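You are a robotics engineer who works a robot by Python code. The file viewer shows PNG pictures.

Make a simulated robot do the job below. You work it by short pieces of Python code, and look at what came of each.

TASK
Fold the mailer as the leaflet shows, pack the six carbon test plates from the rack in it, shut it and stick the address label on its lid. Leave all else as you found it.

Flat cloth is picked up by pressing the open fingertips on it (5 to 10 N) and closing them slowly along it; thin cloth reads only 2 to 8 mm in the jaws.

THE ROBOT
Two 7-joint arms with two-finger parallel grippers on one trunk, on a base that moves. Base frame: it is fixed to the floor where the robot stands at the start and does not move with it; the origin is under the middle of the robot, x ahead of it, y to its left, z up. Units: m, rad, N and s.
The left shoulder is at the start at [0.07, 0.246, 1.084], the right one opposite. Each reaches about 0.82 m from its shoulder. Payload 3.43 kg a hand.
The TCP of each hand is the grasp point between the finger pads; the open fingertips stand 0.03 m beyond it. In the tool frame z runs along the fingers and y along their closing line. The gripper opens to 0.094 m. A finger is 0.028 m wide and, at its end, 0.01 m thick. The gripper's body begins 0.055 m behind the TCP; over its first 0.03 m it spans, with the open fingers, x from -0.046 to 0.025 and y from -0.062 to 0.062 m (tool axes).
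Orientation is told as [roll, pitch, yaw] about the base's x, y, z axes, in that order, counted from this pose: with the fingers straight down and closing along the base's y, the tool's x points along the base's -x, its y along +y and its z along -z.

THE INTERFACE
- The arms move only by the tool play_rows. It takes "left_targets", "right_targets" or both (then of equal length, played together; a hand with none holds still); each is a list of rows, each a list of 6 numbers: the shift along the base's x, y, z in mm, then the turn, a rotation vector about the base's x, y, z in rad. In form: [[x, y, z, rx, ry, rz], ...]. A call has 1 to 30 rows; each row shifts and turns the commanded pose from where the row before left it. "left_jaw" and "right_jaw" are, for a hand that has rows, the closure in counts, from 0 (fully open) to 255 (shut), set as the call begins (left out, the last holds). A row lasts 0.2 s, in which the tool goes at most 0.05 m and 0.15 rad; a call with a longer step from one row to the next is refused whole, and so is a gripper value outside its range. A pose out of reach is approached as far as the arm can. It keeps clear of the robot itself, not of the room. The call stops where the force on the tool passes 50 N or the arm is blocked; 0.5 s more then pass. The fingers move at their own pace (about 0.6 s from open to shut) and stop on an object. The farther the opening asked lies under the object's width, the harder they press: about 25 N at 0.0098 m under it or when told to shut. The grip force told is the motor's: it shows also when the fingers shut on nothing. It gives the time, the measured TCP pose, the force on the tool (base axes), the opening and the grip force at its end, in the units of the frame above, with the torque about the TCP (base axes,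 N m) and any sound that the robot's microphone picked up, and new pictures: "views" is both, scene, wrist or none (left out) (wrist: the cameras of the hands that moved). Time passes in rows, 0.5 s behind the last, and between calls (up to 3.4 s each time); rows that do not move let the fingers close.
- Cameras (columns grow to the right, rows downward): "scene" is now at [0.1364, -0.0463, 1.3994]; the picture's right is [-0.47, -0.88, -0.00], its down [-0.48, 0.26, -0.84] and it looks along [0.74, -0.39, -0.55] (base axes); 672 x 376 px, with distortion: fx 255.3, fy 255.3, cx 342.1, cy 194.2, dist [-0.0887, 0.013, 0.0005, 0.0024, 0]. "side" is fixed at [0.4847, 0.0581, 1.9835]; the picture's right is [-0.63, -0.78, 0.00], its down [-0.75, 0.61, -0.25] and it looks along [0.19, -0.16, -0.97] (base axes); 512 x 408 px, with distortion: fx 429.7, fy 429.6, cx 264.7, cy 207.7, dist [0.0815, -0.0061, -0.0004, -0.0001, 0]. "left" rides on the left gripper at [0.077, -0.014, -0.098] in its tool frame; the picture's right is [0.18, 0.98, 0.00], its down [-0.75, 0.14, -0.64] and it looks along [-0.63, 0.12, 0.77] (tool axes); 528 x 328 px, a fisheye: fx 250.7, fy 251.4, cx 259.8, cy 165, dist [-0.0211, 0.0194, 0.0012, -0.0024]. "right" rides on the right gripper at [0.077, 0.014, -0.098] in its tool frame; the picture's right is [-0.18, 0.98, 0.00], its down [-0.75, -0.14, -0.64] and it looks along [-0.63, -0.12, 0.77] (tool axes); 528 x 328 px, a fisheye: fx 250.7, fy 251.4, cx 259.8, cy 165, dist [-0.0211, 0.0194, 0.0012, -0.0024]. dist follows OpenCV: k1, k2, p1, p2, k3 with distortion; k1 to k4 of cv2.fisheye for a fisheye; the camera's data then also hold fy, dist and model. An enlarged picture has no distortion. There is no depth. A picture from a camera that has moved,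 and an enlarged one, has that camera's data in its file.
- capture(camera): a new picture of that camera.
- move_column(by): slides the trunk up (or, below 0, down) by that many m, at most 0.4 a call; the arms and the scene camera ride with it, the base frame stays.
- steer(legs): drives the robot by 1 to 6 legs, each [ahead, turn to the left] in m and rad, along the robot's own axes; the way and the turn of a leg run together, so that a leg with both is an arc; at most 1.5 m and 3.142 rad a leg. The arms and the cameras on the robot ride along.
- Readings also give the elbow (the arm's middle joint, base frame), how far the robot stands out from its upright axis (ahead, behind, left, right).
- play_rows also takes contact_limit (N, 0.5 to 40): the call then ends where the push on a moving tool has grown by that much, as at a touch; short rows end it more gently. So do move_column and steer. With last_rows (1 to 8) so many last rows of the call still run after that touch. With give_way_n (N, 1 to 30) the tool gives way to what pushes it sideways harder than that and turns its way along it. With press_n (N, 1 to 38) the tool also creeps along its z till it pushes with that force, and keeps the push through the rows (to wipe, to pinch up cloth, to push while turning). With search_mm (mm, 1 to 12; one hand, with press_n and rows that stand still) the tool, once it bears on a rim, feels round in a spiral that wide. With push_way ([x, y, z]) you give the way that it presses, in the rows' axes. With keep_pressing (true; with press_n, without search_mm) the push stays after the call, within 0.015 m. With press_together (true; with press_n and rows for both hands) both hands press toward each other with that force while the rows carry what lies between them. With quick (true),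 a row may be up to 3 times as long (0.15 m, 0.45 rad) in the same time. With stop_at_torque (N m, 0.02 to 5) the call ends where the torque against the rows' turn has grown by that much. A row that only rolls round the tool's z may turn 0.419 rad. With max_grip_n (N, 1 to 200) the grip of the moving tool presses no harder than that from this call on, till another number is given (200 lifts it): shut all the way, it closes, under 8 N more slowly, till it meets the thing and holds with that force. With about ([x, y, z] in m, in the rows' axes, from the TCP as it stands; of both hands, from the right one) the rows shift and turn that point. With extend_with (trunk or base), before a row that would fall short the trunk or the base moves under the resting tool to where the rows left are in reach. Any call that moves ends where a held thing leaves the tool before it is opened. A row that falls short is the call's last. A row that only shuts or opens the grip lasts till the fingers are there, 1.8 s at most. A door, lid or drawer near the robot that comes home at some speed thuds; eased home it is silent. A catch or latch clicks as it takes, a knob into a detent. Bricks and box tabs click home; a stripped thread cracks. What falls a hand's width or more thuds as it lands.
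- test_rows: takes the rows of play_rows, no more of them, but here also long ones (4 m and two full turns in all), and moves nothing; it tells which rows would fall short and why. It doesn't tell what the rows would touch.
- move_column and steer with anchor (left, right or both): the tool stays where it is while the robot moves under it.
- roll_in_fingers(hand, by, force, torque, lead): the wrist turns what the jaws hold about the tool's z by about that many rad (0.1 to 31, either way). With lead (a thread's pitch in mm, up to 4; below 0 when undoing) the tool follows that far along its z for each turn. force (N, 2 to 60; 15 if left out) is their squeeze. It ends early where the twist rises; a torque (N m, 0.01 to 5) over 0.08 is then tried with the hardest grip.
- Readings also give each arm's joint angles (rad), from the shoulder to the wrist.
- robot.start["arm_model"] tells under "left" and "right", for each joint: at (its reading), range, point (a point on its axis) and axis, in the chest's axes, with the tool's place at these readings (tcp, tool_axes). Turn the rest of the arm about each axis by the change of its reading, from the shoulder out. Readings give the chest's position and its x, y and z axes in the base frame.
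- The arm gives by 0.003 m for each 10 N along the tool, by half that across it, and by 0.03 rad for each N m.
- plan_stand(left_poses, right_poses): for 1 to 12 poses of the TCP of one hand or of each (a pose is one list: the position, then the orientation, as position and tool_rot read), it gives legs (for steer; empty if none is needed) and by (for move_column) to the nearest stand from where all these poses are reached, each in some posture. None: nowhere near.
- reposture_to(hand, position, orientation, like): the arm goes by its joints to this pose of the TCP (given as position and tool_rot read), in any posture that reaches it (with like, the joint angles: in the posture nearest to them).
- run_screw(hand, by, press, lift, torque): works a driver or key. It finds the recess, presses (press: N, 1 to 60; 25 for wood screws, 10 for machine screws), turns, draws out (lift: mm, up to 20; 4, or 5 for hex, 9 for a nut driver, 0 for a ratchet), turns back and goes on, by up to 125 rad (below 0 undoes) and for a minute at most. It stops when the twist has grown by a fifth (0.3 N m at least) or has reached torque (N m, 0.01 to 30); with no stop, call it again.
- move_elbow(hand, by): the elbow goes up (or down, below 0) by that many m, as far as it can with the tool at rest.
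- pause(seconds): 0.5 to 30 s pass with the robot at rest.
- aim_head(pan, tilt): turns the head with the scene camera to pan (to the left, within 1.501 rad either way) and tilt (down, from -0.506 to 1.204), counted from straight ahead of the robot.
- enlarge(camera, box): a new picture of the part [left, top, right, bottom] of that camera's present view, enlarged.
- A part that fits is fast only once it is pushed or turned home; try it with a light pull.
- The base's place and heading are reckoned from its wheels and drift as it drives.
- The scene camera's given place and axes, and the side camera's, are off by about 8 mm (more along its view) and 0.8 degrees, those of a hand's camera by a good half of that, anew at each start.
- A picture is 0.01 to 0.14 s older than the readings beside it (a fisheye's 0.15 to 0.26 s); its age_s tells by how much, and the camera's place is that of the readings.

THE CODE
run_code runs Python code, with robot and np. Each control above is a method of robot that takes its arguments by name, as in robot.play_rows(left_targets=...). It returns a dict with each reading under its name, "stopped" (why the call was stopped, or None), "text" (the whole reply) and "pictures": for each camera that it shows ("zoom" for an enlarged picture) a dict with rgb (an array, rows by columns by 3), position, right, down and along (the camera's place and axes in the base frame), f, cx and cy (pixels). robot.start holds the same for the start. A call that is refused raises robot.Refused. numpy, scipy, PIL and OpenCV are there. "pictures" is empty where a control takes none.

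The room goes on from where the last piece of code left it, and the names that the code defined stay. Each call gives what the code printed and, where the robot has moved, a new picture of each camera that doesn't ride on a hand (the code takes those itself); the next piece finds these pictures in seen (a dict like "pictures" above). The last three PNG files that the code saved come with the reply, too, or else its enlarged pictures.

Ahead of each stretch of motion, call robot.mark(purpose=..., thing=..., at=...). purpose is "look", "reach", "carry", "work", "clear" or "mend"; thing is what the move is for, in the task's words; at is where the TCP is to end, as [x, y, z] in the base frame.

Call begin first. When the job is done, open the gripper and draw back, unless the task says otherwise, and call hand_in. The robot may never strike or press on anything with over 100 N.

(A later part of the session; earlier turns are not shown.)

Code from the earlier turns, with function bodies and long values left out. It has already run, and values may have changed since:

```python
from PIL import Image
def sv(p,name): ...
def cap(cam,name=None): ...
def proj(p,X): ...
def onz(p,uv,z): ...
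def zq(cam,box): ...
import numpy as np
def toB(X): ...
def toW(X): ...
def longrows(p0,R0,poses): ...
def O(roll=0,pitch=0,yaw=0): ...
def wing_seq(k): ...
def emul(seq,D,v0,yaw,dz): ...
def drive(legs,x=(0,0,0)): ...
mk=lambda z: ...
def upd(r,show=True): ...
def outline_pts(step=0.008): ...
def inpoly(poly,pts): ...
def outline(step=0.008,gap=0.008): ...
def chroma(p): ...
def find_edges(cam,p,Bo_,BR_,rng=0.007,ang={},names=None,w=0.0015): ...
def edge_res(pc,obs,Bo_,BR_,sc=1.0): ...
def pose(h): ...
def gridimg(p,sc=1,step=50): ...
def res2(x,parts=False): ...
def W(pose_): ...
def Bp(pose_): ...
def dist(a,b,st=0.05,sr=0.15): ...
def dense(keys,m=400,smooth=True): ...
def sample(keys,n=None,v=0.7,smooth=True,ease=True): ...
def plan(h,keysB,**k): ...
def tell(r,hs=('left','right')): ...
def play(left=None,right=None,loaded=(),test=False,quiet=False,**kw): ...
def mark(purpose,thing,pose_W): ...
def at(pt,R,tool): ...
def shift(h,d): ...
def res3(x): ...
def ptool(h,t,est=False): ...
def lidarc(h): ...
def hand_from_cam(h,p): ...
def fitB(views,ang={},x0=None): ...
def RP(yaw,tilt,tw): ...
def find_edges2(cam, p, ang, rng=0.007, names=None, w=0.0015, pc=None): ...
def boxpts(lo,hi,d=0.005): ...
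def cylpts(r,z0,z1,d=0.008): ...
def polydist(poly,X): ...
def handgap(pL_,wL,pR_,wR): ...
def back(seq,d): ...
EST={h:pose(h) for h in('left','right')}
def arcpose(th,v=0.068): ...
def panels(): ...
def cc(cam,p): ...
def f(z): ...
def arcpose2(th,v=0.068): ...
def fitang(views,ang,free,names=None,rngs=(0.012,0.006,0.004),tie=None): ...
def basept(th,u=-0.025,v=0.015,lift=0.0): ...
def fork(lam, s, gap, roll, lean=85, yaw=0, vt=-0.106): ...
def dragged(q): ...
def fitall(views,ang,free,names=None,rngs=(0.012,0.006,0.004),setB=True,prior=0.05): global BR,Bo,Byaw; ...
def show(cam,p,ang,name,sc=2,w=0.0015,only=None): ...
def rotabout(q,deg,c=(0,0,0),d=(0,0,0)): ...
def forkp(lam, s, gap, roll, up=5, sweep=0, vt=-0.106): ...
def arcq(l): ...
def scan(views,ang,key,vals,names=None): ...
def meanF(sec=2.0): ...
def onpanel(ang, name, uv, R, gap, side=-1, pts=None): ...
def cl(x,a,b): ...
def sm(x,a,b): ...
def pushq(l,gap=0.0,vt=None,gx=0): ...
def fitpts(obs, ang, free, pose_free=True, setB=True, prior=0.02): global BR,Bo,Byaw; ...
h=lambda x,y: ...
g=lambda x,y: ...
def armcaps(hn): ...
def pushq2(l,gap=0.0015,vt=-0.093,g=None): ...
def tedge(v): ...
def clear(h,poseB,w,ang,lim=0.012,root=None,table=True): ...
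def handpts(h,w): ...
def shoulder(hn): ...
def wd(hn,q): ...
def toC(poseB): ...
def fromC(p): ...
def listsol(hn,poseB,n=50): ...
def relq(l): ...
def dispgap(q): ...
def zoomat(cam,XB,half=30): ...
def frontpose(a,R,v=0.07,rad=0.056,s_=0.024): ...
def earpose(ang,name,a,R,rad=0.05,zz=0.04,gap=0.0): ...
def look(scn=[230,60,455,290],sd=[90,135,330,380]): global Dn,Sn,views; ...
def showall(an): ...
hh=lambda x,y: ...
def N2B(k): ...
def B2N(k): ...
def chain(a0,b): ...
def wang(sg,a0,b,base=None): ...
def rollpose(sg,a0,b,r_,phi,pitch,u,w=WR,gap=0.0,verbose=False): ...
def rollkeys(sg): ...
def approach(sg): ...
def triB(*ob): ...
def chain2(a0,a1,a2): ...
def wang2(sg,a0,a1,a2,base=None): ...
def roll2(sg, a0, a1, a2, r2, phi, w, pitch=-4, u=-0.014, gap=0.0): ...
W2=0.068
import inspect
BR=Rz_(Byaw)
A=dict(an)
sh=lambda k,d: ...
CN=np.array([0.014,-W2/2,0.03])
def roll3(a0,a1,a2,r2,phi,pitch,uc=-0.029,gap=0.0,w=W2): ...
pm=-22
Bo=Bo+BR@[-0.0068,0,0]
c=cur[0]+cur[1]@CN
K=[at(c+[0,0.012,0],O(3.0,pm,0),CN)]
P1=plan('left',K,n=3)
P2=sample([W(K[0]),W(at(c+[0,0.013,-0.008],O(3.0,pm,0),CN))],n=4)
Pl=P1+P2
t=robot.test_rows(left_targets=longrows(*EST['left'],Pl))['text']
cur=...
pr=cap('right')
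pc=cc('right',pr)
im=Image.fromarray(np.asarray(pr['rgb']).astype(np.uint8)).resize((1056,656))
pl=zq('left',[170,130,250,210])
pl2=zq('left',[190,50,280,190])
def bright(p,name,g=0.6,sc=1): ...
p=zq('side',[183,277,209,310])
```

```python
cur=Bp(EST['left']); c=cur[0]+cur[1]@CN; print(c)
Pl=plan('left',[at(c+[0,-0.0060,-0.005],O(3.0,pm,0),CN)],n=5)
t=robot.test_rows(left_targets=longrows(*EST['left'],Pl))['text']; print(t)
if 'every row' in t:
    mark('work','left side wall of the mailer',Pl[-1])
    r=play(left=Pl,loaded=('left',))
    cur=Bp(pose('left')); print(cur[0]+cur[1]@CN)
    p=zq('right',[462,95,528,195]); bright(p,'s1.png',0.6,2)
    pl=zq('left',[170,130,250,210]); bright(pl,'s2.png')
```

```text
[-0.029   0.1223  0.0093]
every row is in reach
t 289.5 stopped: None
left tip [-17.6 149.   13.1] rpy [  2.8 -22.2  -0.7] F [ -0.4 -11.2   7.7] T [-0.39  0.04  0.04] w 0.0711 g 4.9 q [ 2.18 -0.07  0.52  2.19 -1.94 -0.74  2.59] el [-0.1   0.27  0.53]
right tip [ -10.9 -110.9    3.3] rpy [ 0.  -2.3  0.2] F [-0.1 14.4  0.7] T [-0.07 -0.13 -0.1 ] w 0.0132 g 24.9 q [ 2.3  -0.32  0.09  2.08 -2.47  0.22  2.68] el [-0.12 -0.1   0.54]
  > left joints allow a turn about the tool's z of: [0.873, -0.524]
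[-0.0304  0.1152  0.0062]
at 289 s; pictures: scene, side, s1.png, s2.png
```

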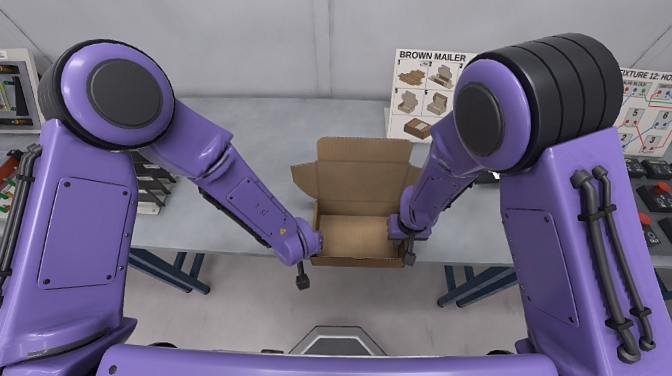

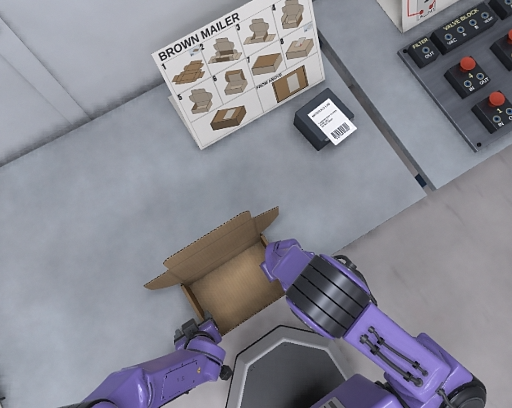

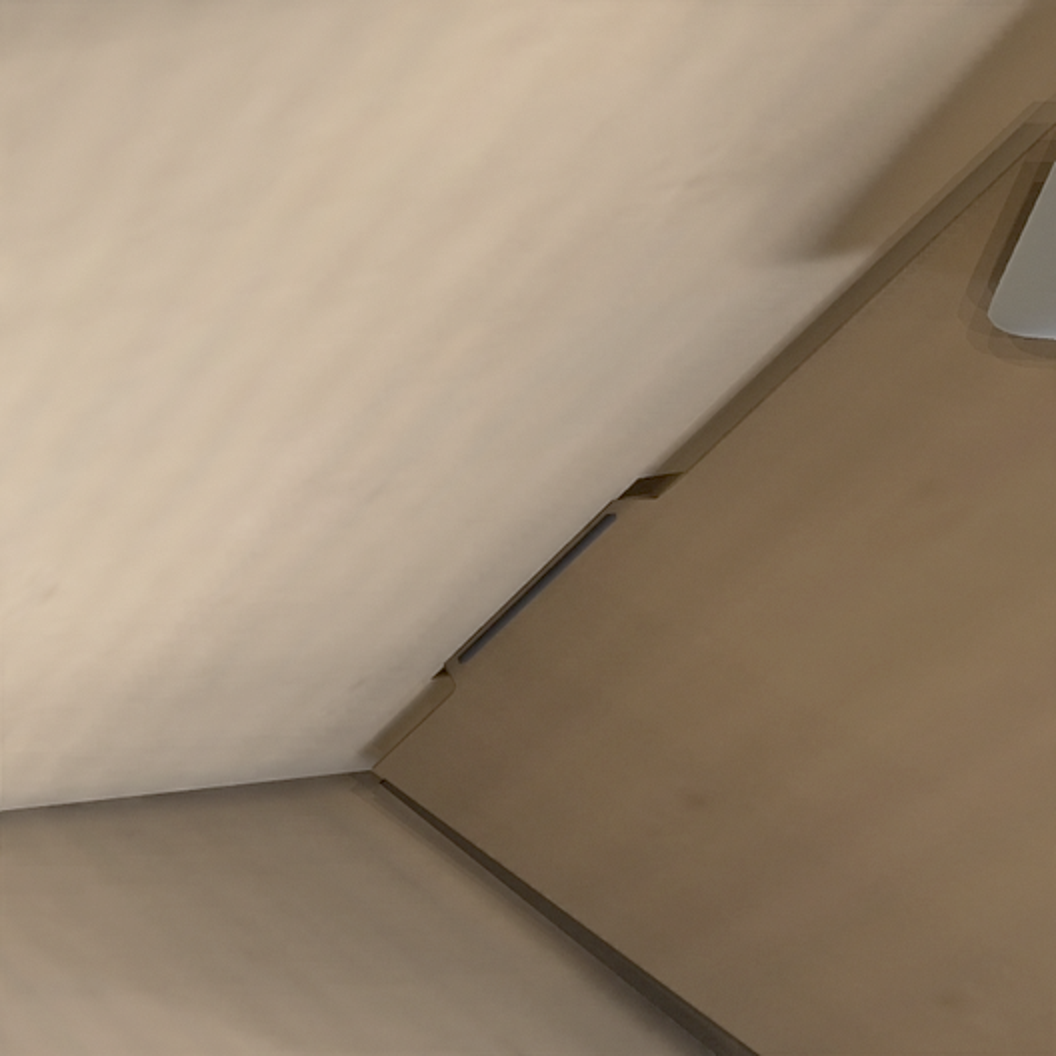

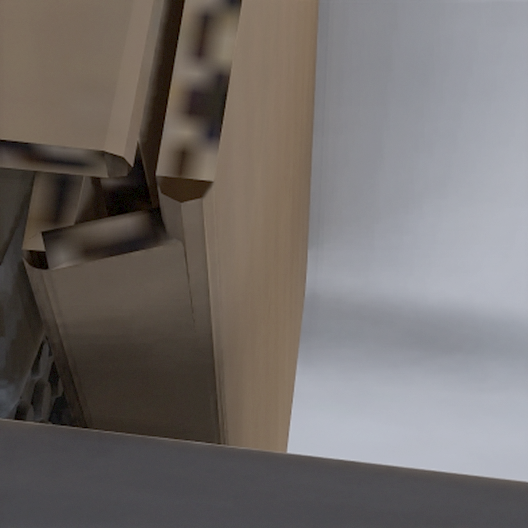

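```python
p=zq('right',[490,128,520,172])
a=np.asarray(p['rgb']).astype(float)/255
im=Image.fromarray((255*np.clip((a**0.6-0.15)/0.65,0,1)).astype(np.uint8)).resize((1056,1056),Image.BICUBIC); im.save('s1.png')
p0=zq('right',[462,95,528,195]); pc=cc('right',p0)
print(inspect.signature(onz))
for nm,xy in dict(slotF=(640,477),slotR=(432,679),tabF=(617,499),tabR=(445,666),slotFar=(685,471),corner=(372,770),bw=(0,810)).items():
    print(nm,(toB(onz(pc,hh(*xy),Bo[2]+0.0015))*1000).round(1))
print(toB(pc['position']))
```

```text
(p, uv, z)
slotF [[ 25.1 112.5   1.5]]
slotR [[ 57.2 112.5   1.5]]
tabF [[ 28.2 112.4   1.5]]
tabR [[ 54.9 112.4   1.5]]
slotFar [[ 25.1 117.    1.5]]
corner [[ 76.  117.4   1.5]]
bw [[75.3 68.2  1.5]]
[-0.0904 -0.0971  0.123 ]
at 289 s; pictures: s1.png
```

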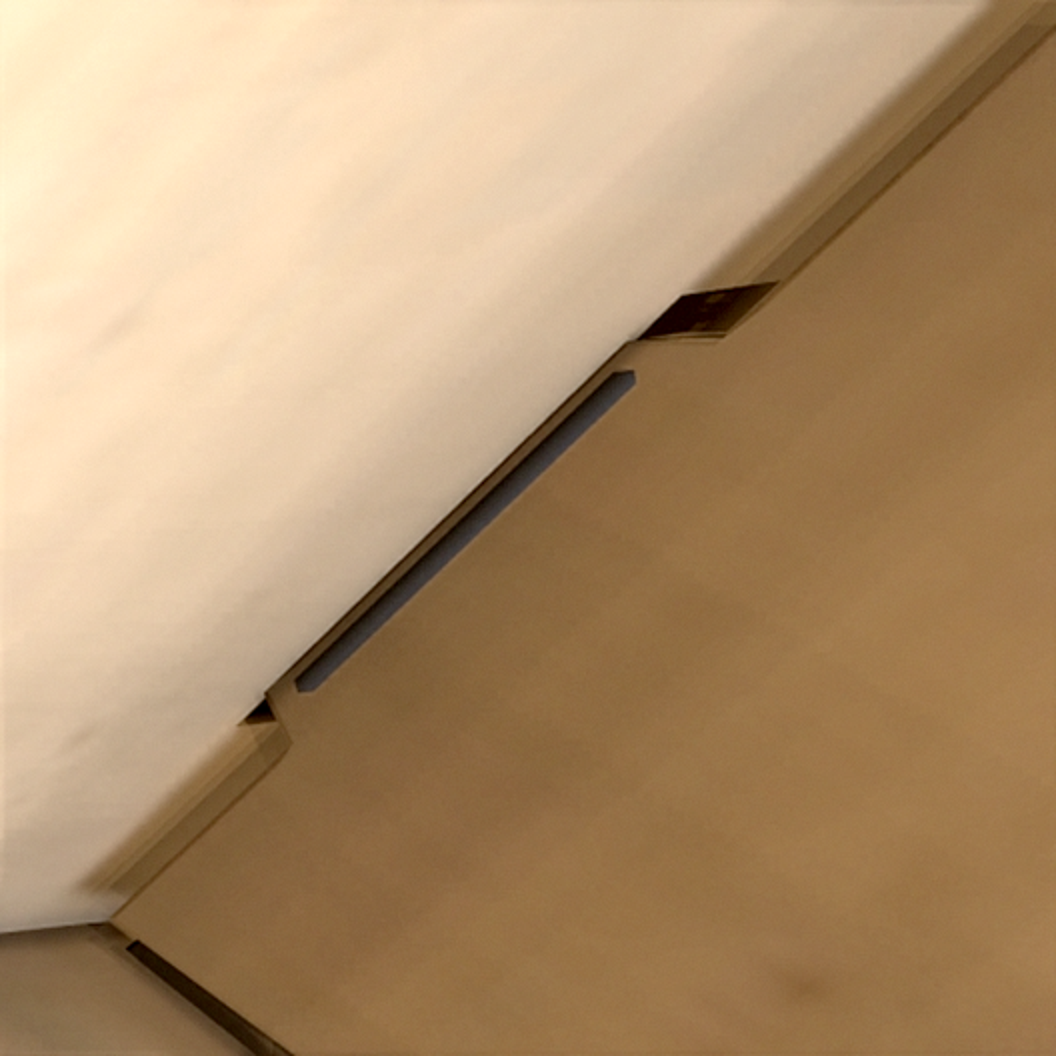

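```python
def grid(cam,p,name,plane_u,sg,svals,zvals,g=0.55,sc=2,dv=0.0):
    pc=cc(cam,p); a=np.asarray(p['rgb']).astype(float)/255
    im=Image.fromarray((255*a**g).astype(np.uint8)).resize((a.shape[1]*sc,a.shape[0]*sc),Image.BICUBIC); d=ImageDraw.Draw(im)
    for s in svals:
        for z in zvals:
            x,y=(proj(pc,toW([plane_u,sg*s/1000+dv,z/1000]))[0]+0.5)*sc
            d.ellipse([x-2,y-2,x+2,y+2],fill=(0,255,0))
            if z==zvals[-1]: d.text((x-8,y+6),str(s),fill=(255,255,0))
            if s==svals[0]: d.text((x-22,y-5),str(z),fill=(0,255,255))
    im.save(name)
from PIL import ImageDraw
pR=zq('right',[165,10,275,120]); grid('right',pR,'s1.png',-0.0738,-1,list(range(104,124,2)),list(range(66,80,2)),dv=0.004)
pL=zq('left',[165,130,255,220]); grid('left',pL,'s2.png',-0.0738,1,list(range(104,124,2)),list(range(66,80,2)),dv=0.004)
```

```text
at 289 s; pictures: s1.png, s2.png
```

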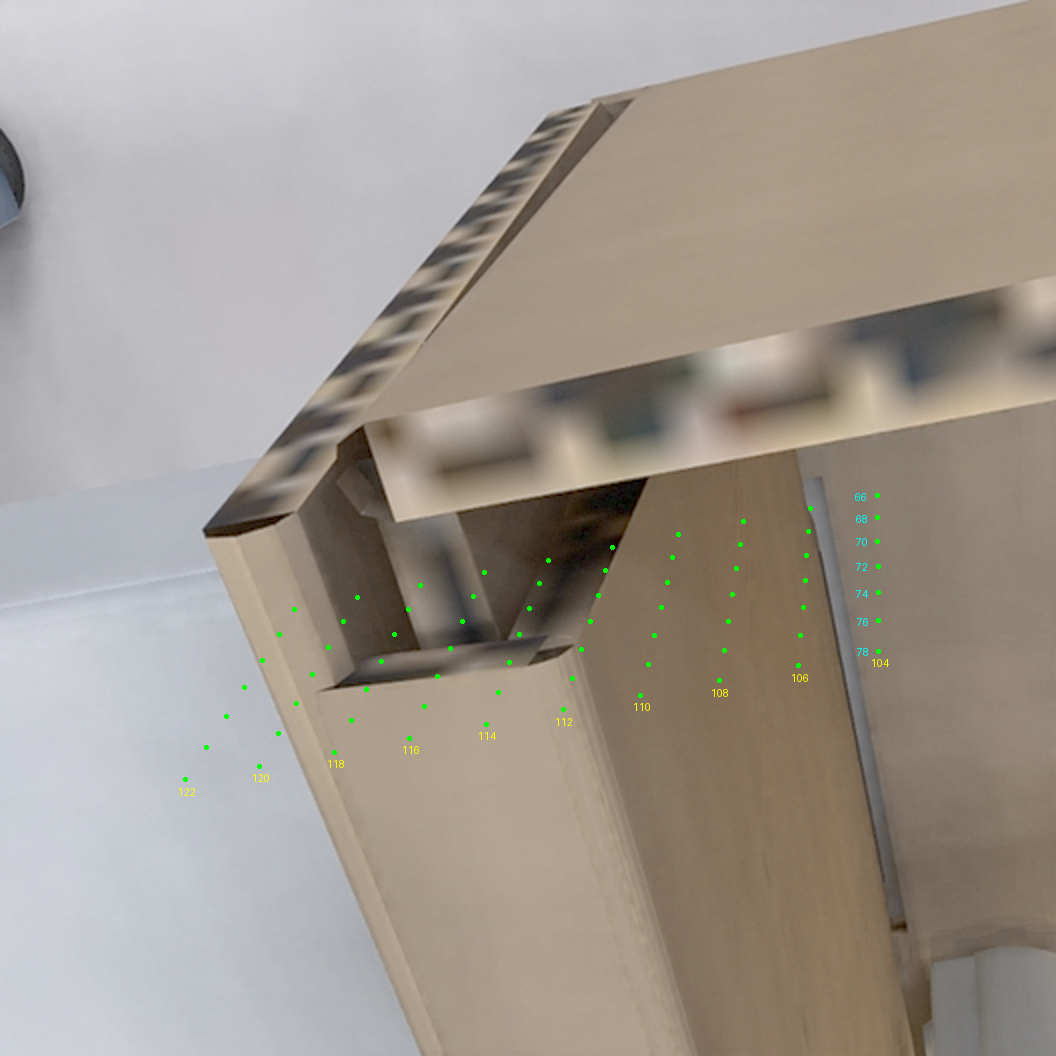

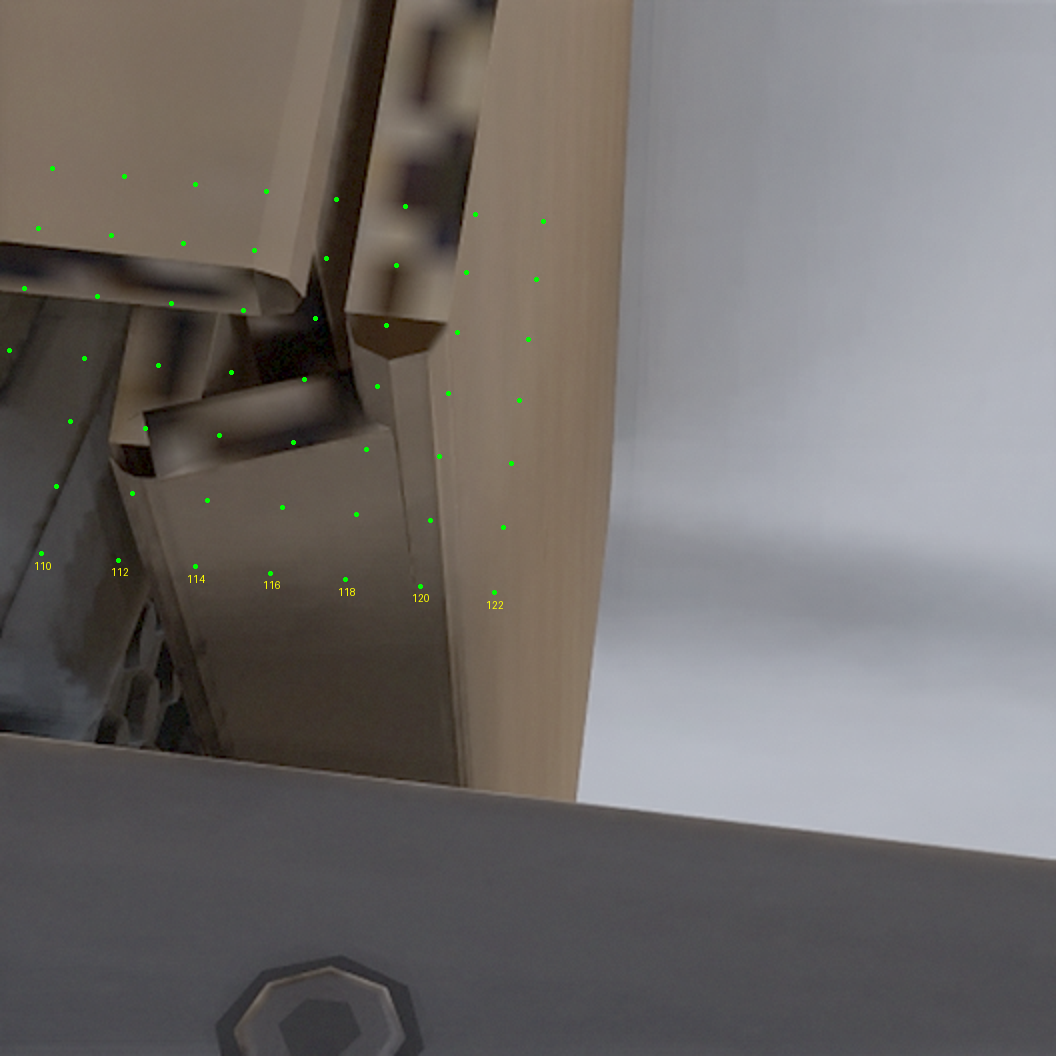

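```python
cur=Bp(EST['left']); c=cur[0]+cur[1]@CN; print(c)
Pl=plan('left',[at(c+[0,0.005,0.003],O(3.2,pm,0),CN),at(c+[0,0.016,0.0035],O(3.8,pm,0),CN)],n=6)
t=robot.test_rows(left_targets=longrows(*EST['left'],Pl))['text']; print(t)
if 'every row' in t:
    mark('work','left side wall of the mailer',Pl[-1])
    r=play(left=Pl,loaded=('left',))
    cur=Bp(pose('left')); print(cur[0]+cur[1]@CN)
    p=zq('right',[490,128,520,172]); bright(p,'s1.png',0.6,2)
    pl=zq('left',[165,130,255,220]); bright(pl,'s2.png')
```

```text
[-0.029   0.1163  0.0043]
every row is in reach
t 291.7 stopped: None
left tip [-16.4 156.5  13.9] rpy [  3.6 -22.3  -1.2] F [  1.5 -33.4  -0.5] T [-0.19  0.13  0.23] w 0.0751 g 16.7 q [ 2.18 -0.06  0.5   2.21 -1.95 -0.74  2.58] el [-0.1   0.27  0.53]
right tip [ -11.5 -105.9    3.8] rpy [ 0.1 -2.3  0.2] F [-2.4 33.8  0.9] T [-0.21 -0.15 -0.19] w 0.0134 g 24.7 q [ 2.3  -0.33  0.1   2.08 -2.46  0.22  2.69] el [-0.12 -0.1   0.54]
  > left joints allow a turn about the tool's z of: [0.873, -0.524]
[-0.0293  0.1228  0.0066]
at 292 s; pictures: scene, side, s1.png, s2.png
```

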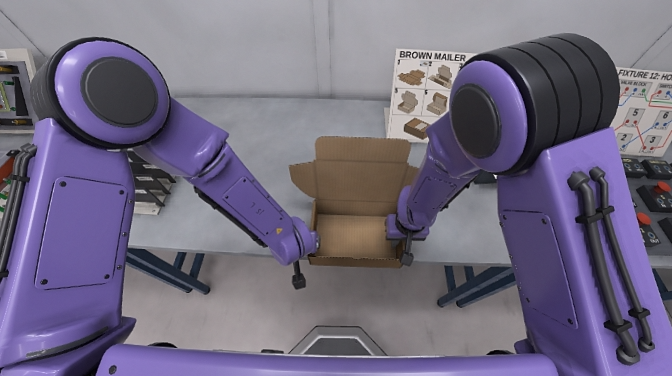

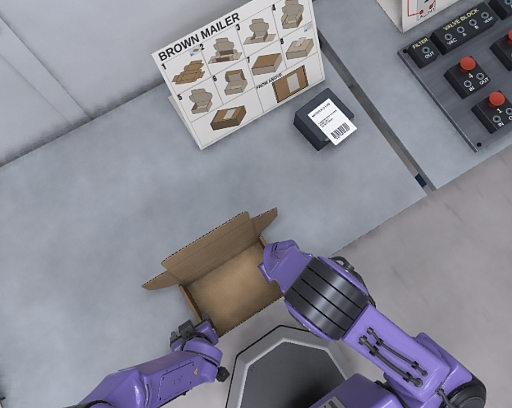

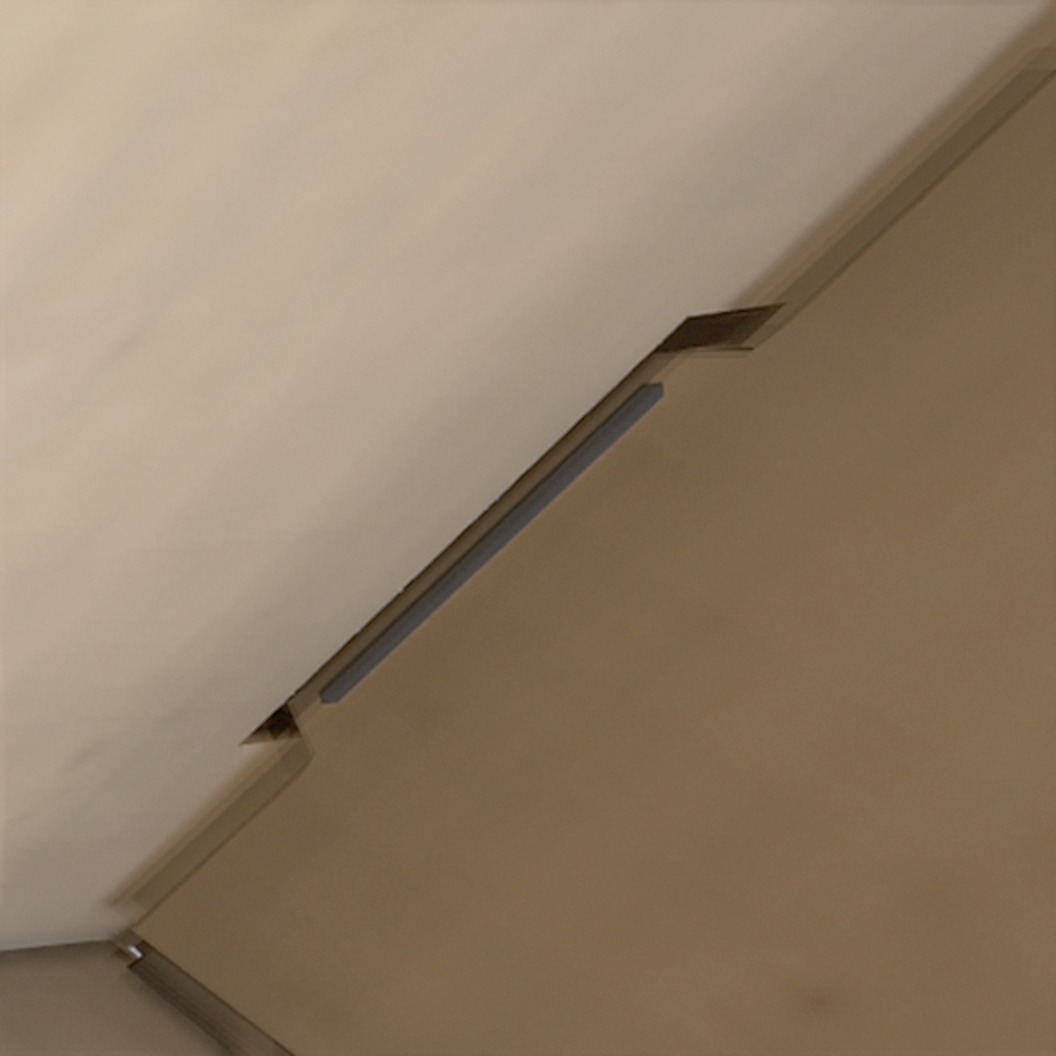

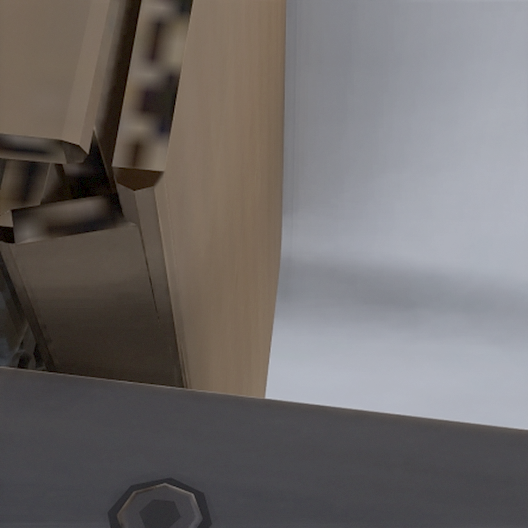

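```python
cur=Bp(EST['left']); c=cur[0]+cur[1]@CN; print(c)
Pl=plan('left',[at(c+[0,0.0005,-0.010],O(3.8,pm-2,0),CN)],n=4)
t=robot.test_rows(left_targets=longrows(*EST['left'],Pl))['text']; print(t)
if 'every row' in t:
    mark('work','left side wall of the mailer',Pl[-1])
    r=play(left=Pl,loaded=('left',))
    cur=Bp(pose('left')); print(cur[0]+cur[1]@CN)
    p=zq('right',[490,128,520,172]); bright(p,'s1.png',0.6,2)
    pl=zq('left',[165,130,255,220]); bright(pl,'s2.png')
```

```text
[-0.029   0.1323  0.0078]
every row is in reach
t 293.9 stopped: None
left tip [-15.3 157.   11.7] rpy [  2.7 -24.7  -1. ] F [  4.4 -30.9  20.5] T [-0.84 -0.01  0.24] w 0.0751 g 15.4 q [ 2.15 -0.04  0.5   2.22 -2.03 -0.8   2.68] el [-0.1   0.28  0.52]
right tip [ -11.5 -106.5    4.2] rpy [-0.1 -2.3  0.1] F [-1.1 33.2  2. ] T [-0.31  0.06 -0.24] w 0.0134 g 25.4 q [ 2.3  -0.34  0.1   2.08 -2.46  0.22  2.69] el [-0.12 -0.09  0.54]
  > left joints allow a turn about the tool's z of: [0.873, -0.698]
  > heard: click, click
[-0.0279  0.1233  0.0044]
at 295 s; pictures: scene, side, s1.png, s2.png
```

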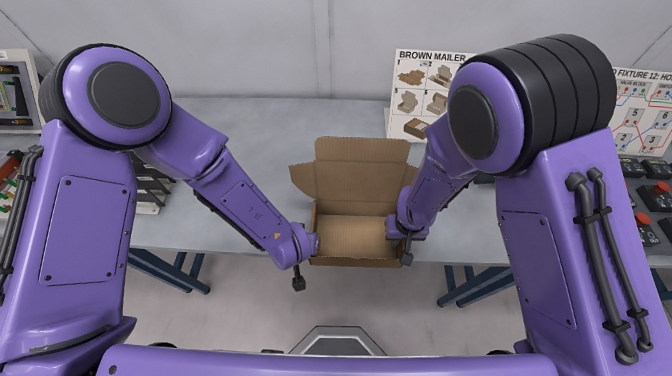

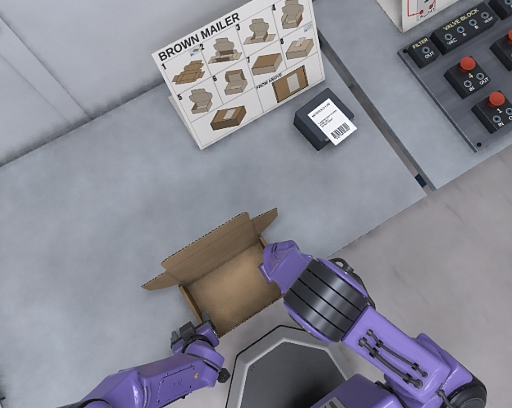

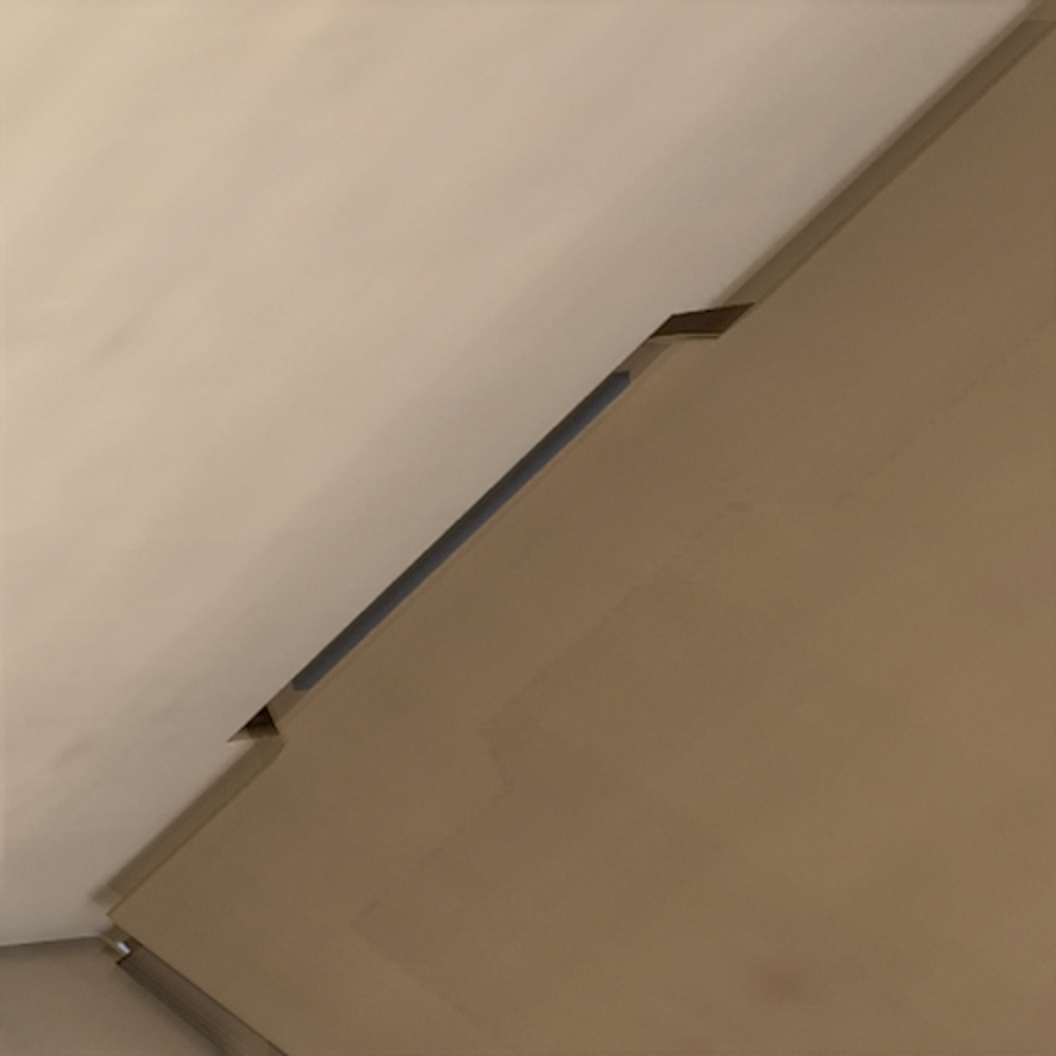

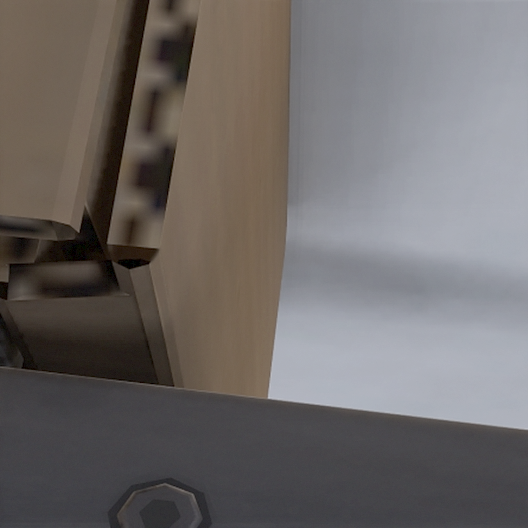

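```python
p=zq('right',[490,128,520,172]); bright(p,'s1.png',0.6,1)
pl=zq('left',[160,140,260,230]); bright(pl,'s2.png')
print(r['text'])
p=zq('scene',[60,215,520,376]); bright(p,'s3.png',0.7,2)
```

```text
time_s: 293.9
left_position: [0.5657, 0.223, 0.8903]
left_tool_rot: [0.047, -0.431, -0.123]
left_wrist_force: [1.1, -31.2, 20.5]
left_torque: [-0.84, 0.08, 0.24]
left_width: 0.0751
left_grasp_force: 15.4
left_joint angles: [2.152, -0.044, 0.501, 2.218, -2.032, -0.801, 2.679]
left_elbow: [0.5093, 0.3521, 1.3739]
right_position: [0.5533, -0.0395, 0.8856]
right_tool_rot: [-0.001, -0.041, -0.103]
right_wrist_force: [2.4, 33.1, 2.0]
right_torque: [-0.3, 0.09, -0.24]
right_width: 0.0134
right_grasp_force: 25.4
right_joint angles: [2.297, -0.335, 0.098, 2.075, -2.459, 0.222, 2.693]
right_elbow: [0.449, -0.0141, 1.3953]
left joints allow a turn about the tool's z of: [0.873, -0.698]
trunk travel left (down, up): [-0.816, 0.024]
robot x, y, heading: [0.1709, 0.1628, -0.089]
stands out: [0.447, 0.272, 0.309, 0.315]
chest position: [0.1685, 0.162, 1.2351]
chest axes: [[0.9957, -0.0922, 0.001], [0.0922, 0.9957, -0.0001], [-0.001, 0.0002, 1.0]]
head pan, tilt: [0.002, 0.977]
heard: click, click
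at 298 s; pictures: s1.png, s2.png, s3.png
```

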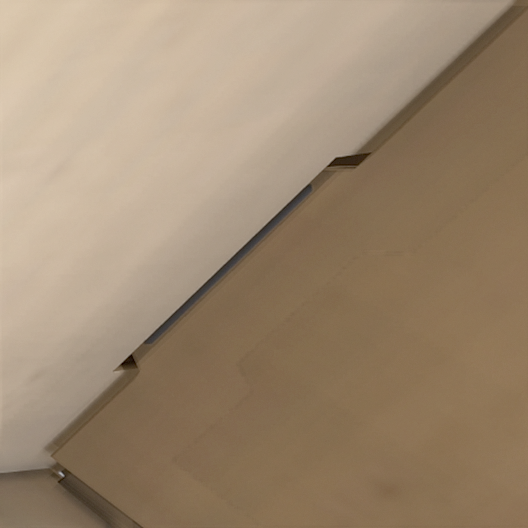

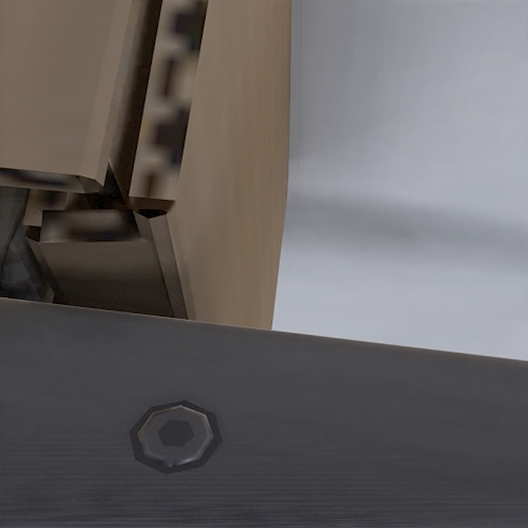

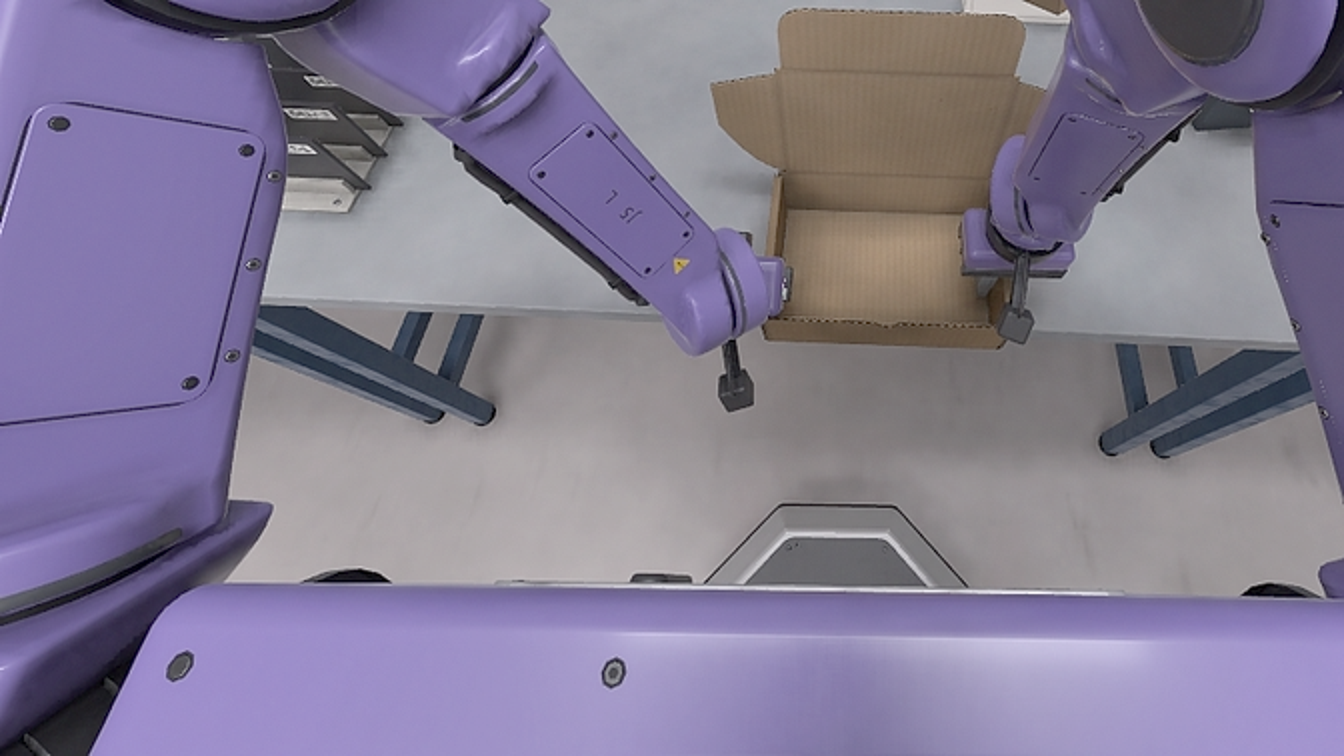

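```python
cur=Bp(EST['left']); c=cur[0]+cur[1]@CN; print(c)
K=[at((-0.029,0.118,-0.001),O(3.0,-24,0),CN),at((-0.029,0.104,0.006),O(1.5,-24,0),CN),at((-0.027,0.097,0.03),O(0,-24,0),CN),at((-0.022,0.094,0.075),O(0,-24,0),CN),at((-0.022,0.10,0.125),O(-2,-24,0),CN)]
P1=plan('left',K[:2],n=5); P2=sample([W(k) for k in K[1:]],n=6)
A=wang2(1,89,90,91,A)
for q in P2: print(clear('left',Bp(q),W2,A,lim=0.012))
Pl=P1+P2
t=robot.test_rows(left_targets=longrows(*EST['left'],Pl))['text']; print(t)
if 'every row' in t:
    mark('clear','left side wall of the mailer',Pl[-1])
    r=play(left=Pl)
    p=zq('right',[490,128,520,172]); bright(p,'s1.png',0.6,1)
    p=zq('side',[200,270,440,408]); bright(p,'s2.png',0.7,2)
    p=zq('scene',[295,190,425,275]); bright(p,'s3.png',0.8,2)
```

```text
[-0.029   0.1328 -0.0022]
{'f-:stripL': 11.3, 'f-:inL': 10.5}
{}
{}
{}
{}
{}
every row is in reach
left err mm [-1.2  0.8 -0.5] [ 0.59 -0.42  0.1 ]
t 302.2 stopped: None
left tip [-10.2 135.3 129.1] rpy [ -1.5 -24.4   0.7] F [ 0.3  0.  -0.4] T [-0.02 -0.02  0.01] w 0.0689 g 0.1 q [ 2.55  0.08  0.63  2.35 -1.6  -0.64  2.26] el [-0.17  0.31  0.61]
right tip [  -9.7 -115.8    2.6] rpy [-0.  -2.2  0.2] F [ 0.2  0.  -0.5] T [0.07 0.02 0.02] w 0.0134 g 25.7 q [ 2.29 -0.3   0.08  2.08 -2.47  0.22  2.67] el [-0.12 -0.1   0.55]
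  > left joints allow a turn about the tool's z of: [5.236, -0.698]
at 302 s; pictures: scene, side, s1.png, s2.png, s3.png
```

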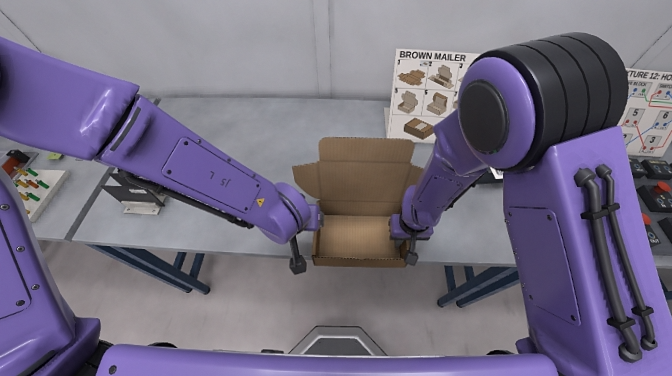

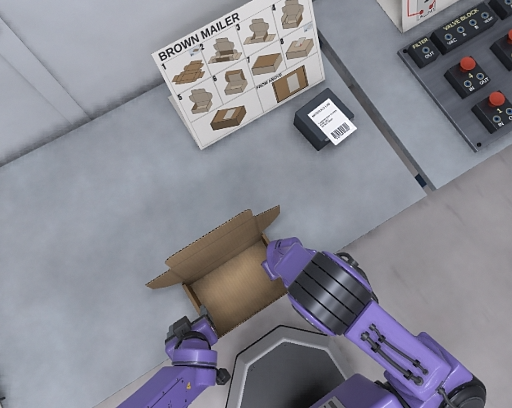

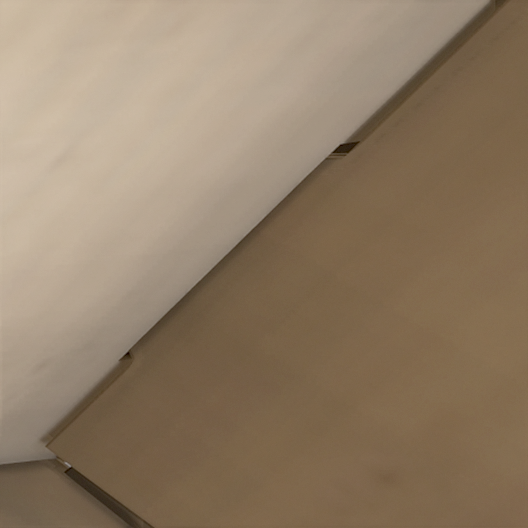

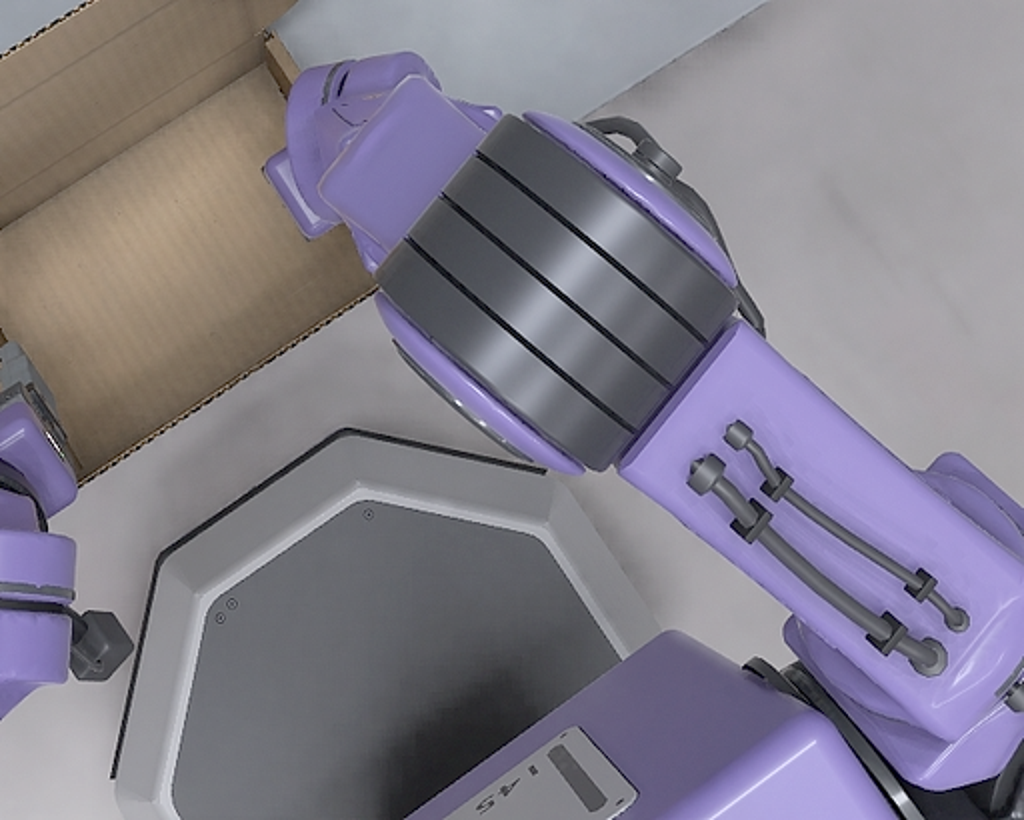

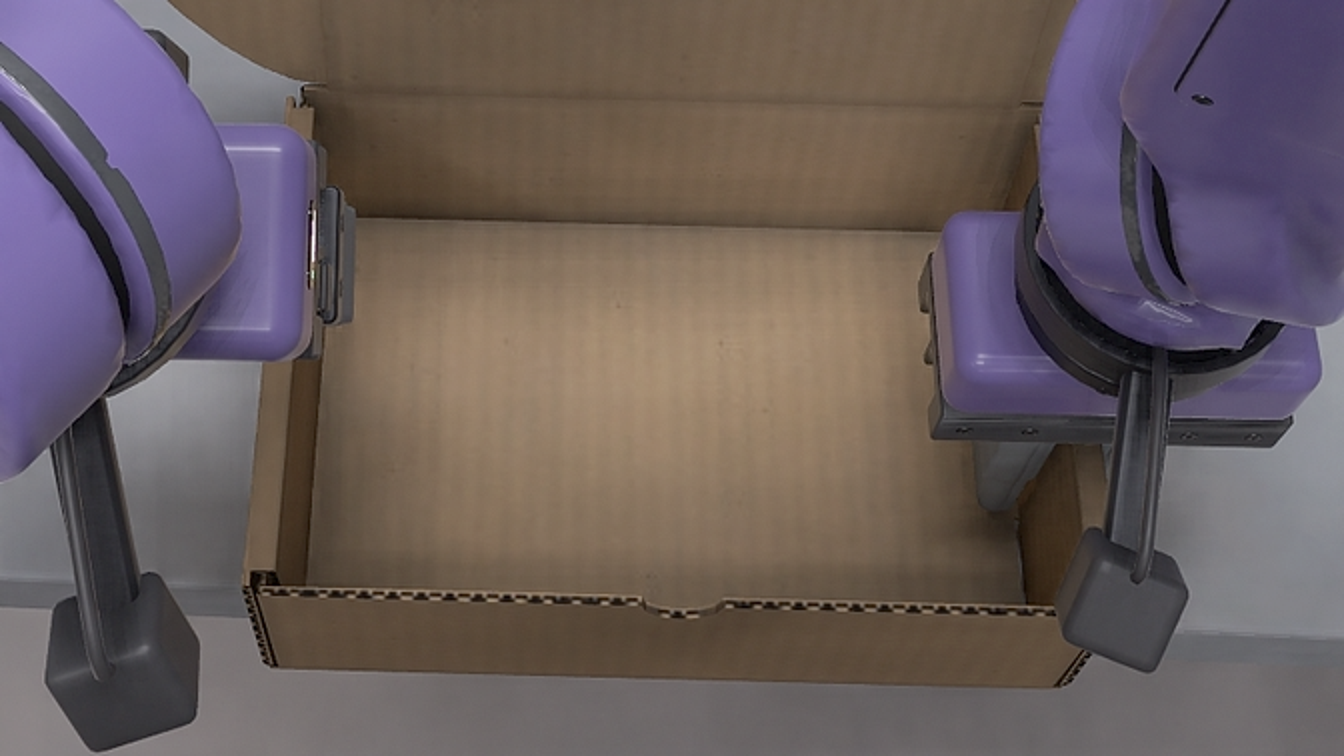

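```python
print({j:[a['range'] for a in robot.start['arm_model'][j]['joints']] if 'joints' in robot.start['arm_model'][j] else list(robot.start['arm_model'][j].keys()) for j in ('left','right')})
Zrk=zq('scene',[90,115,205,225]); bright(Zrk,'s1.png',0.7,2)
Zlf=zq('side',[140,0,380,170]); bright(Zlf,'s2.png',0.9,2)
```

```text
{'left': ['at', 'range', 'point', 'axis', 'slides', 'tcp', 'tool_axes'], 'right': ['at', 'range', 'point', 'axis', 'slides', 'tcp', 'tool_axes']}
at 302 s; pictures: s1.png, s2.png
```

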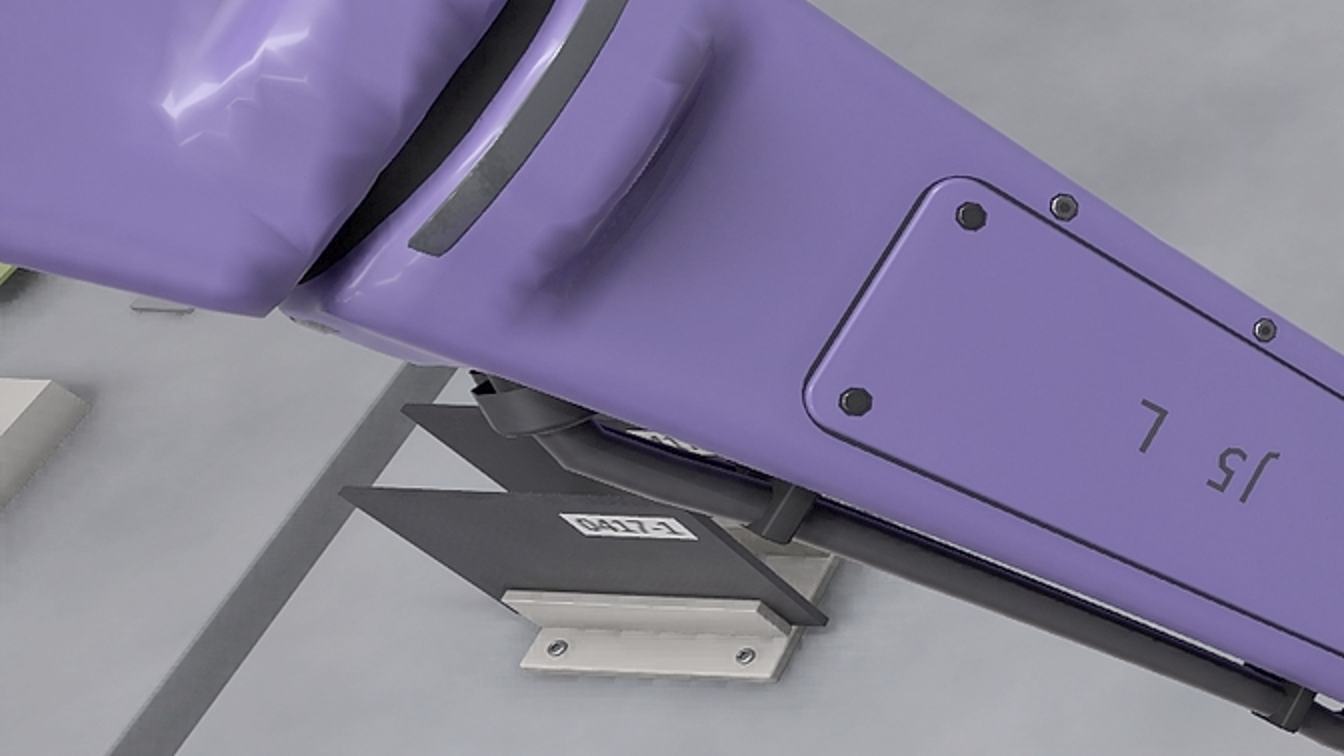

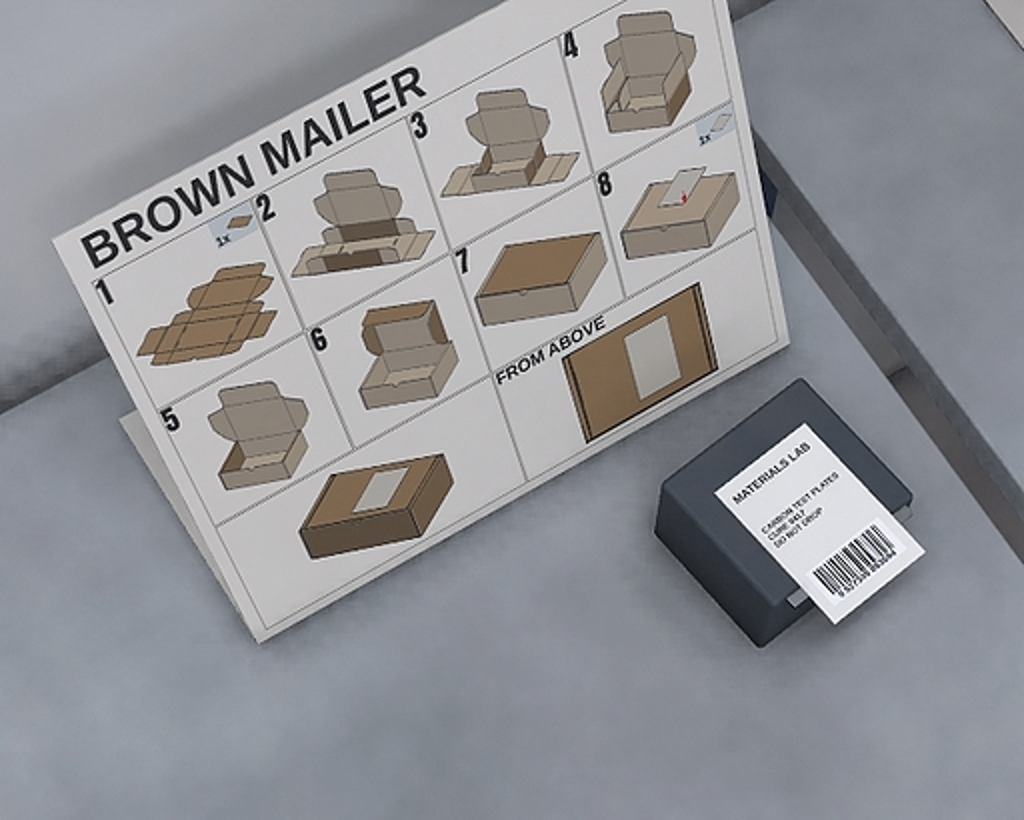

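```python
Zq=zq('side',[268,35,322,85]); bright(Zq,'s1.png',1.0,2)
Zq2=zq('side',[205,70,260,110]); bright(Zq2,'s2.png',1.0,2)
Zq3=zq('side',[280,5,335,50]); bright(Zq3,'s3.png',1.0,2)
```

```text
at 302 s; pictures: s1.png, s2.png, s3.png
```

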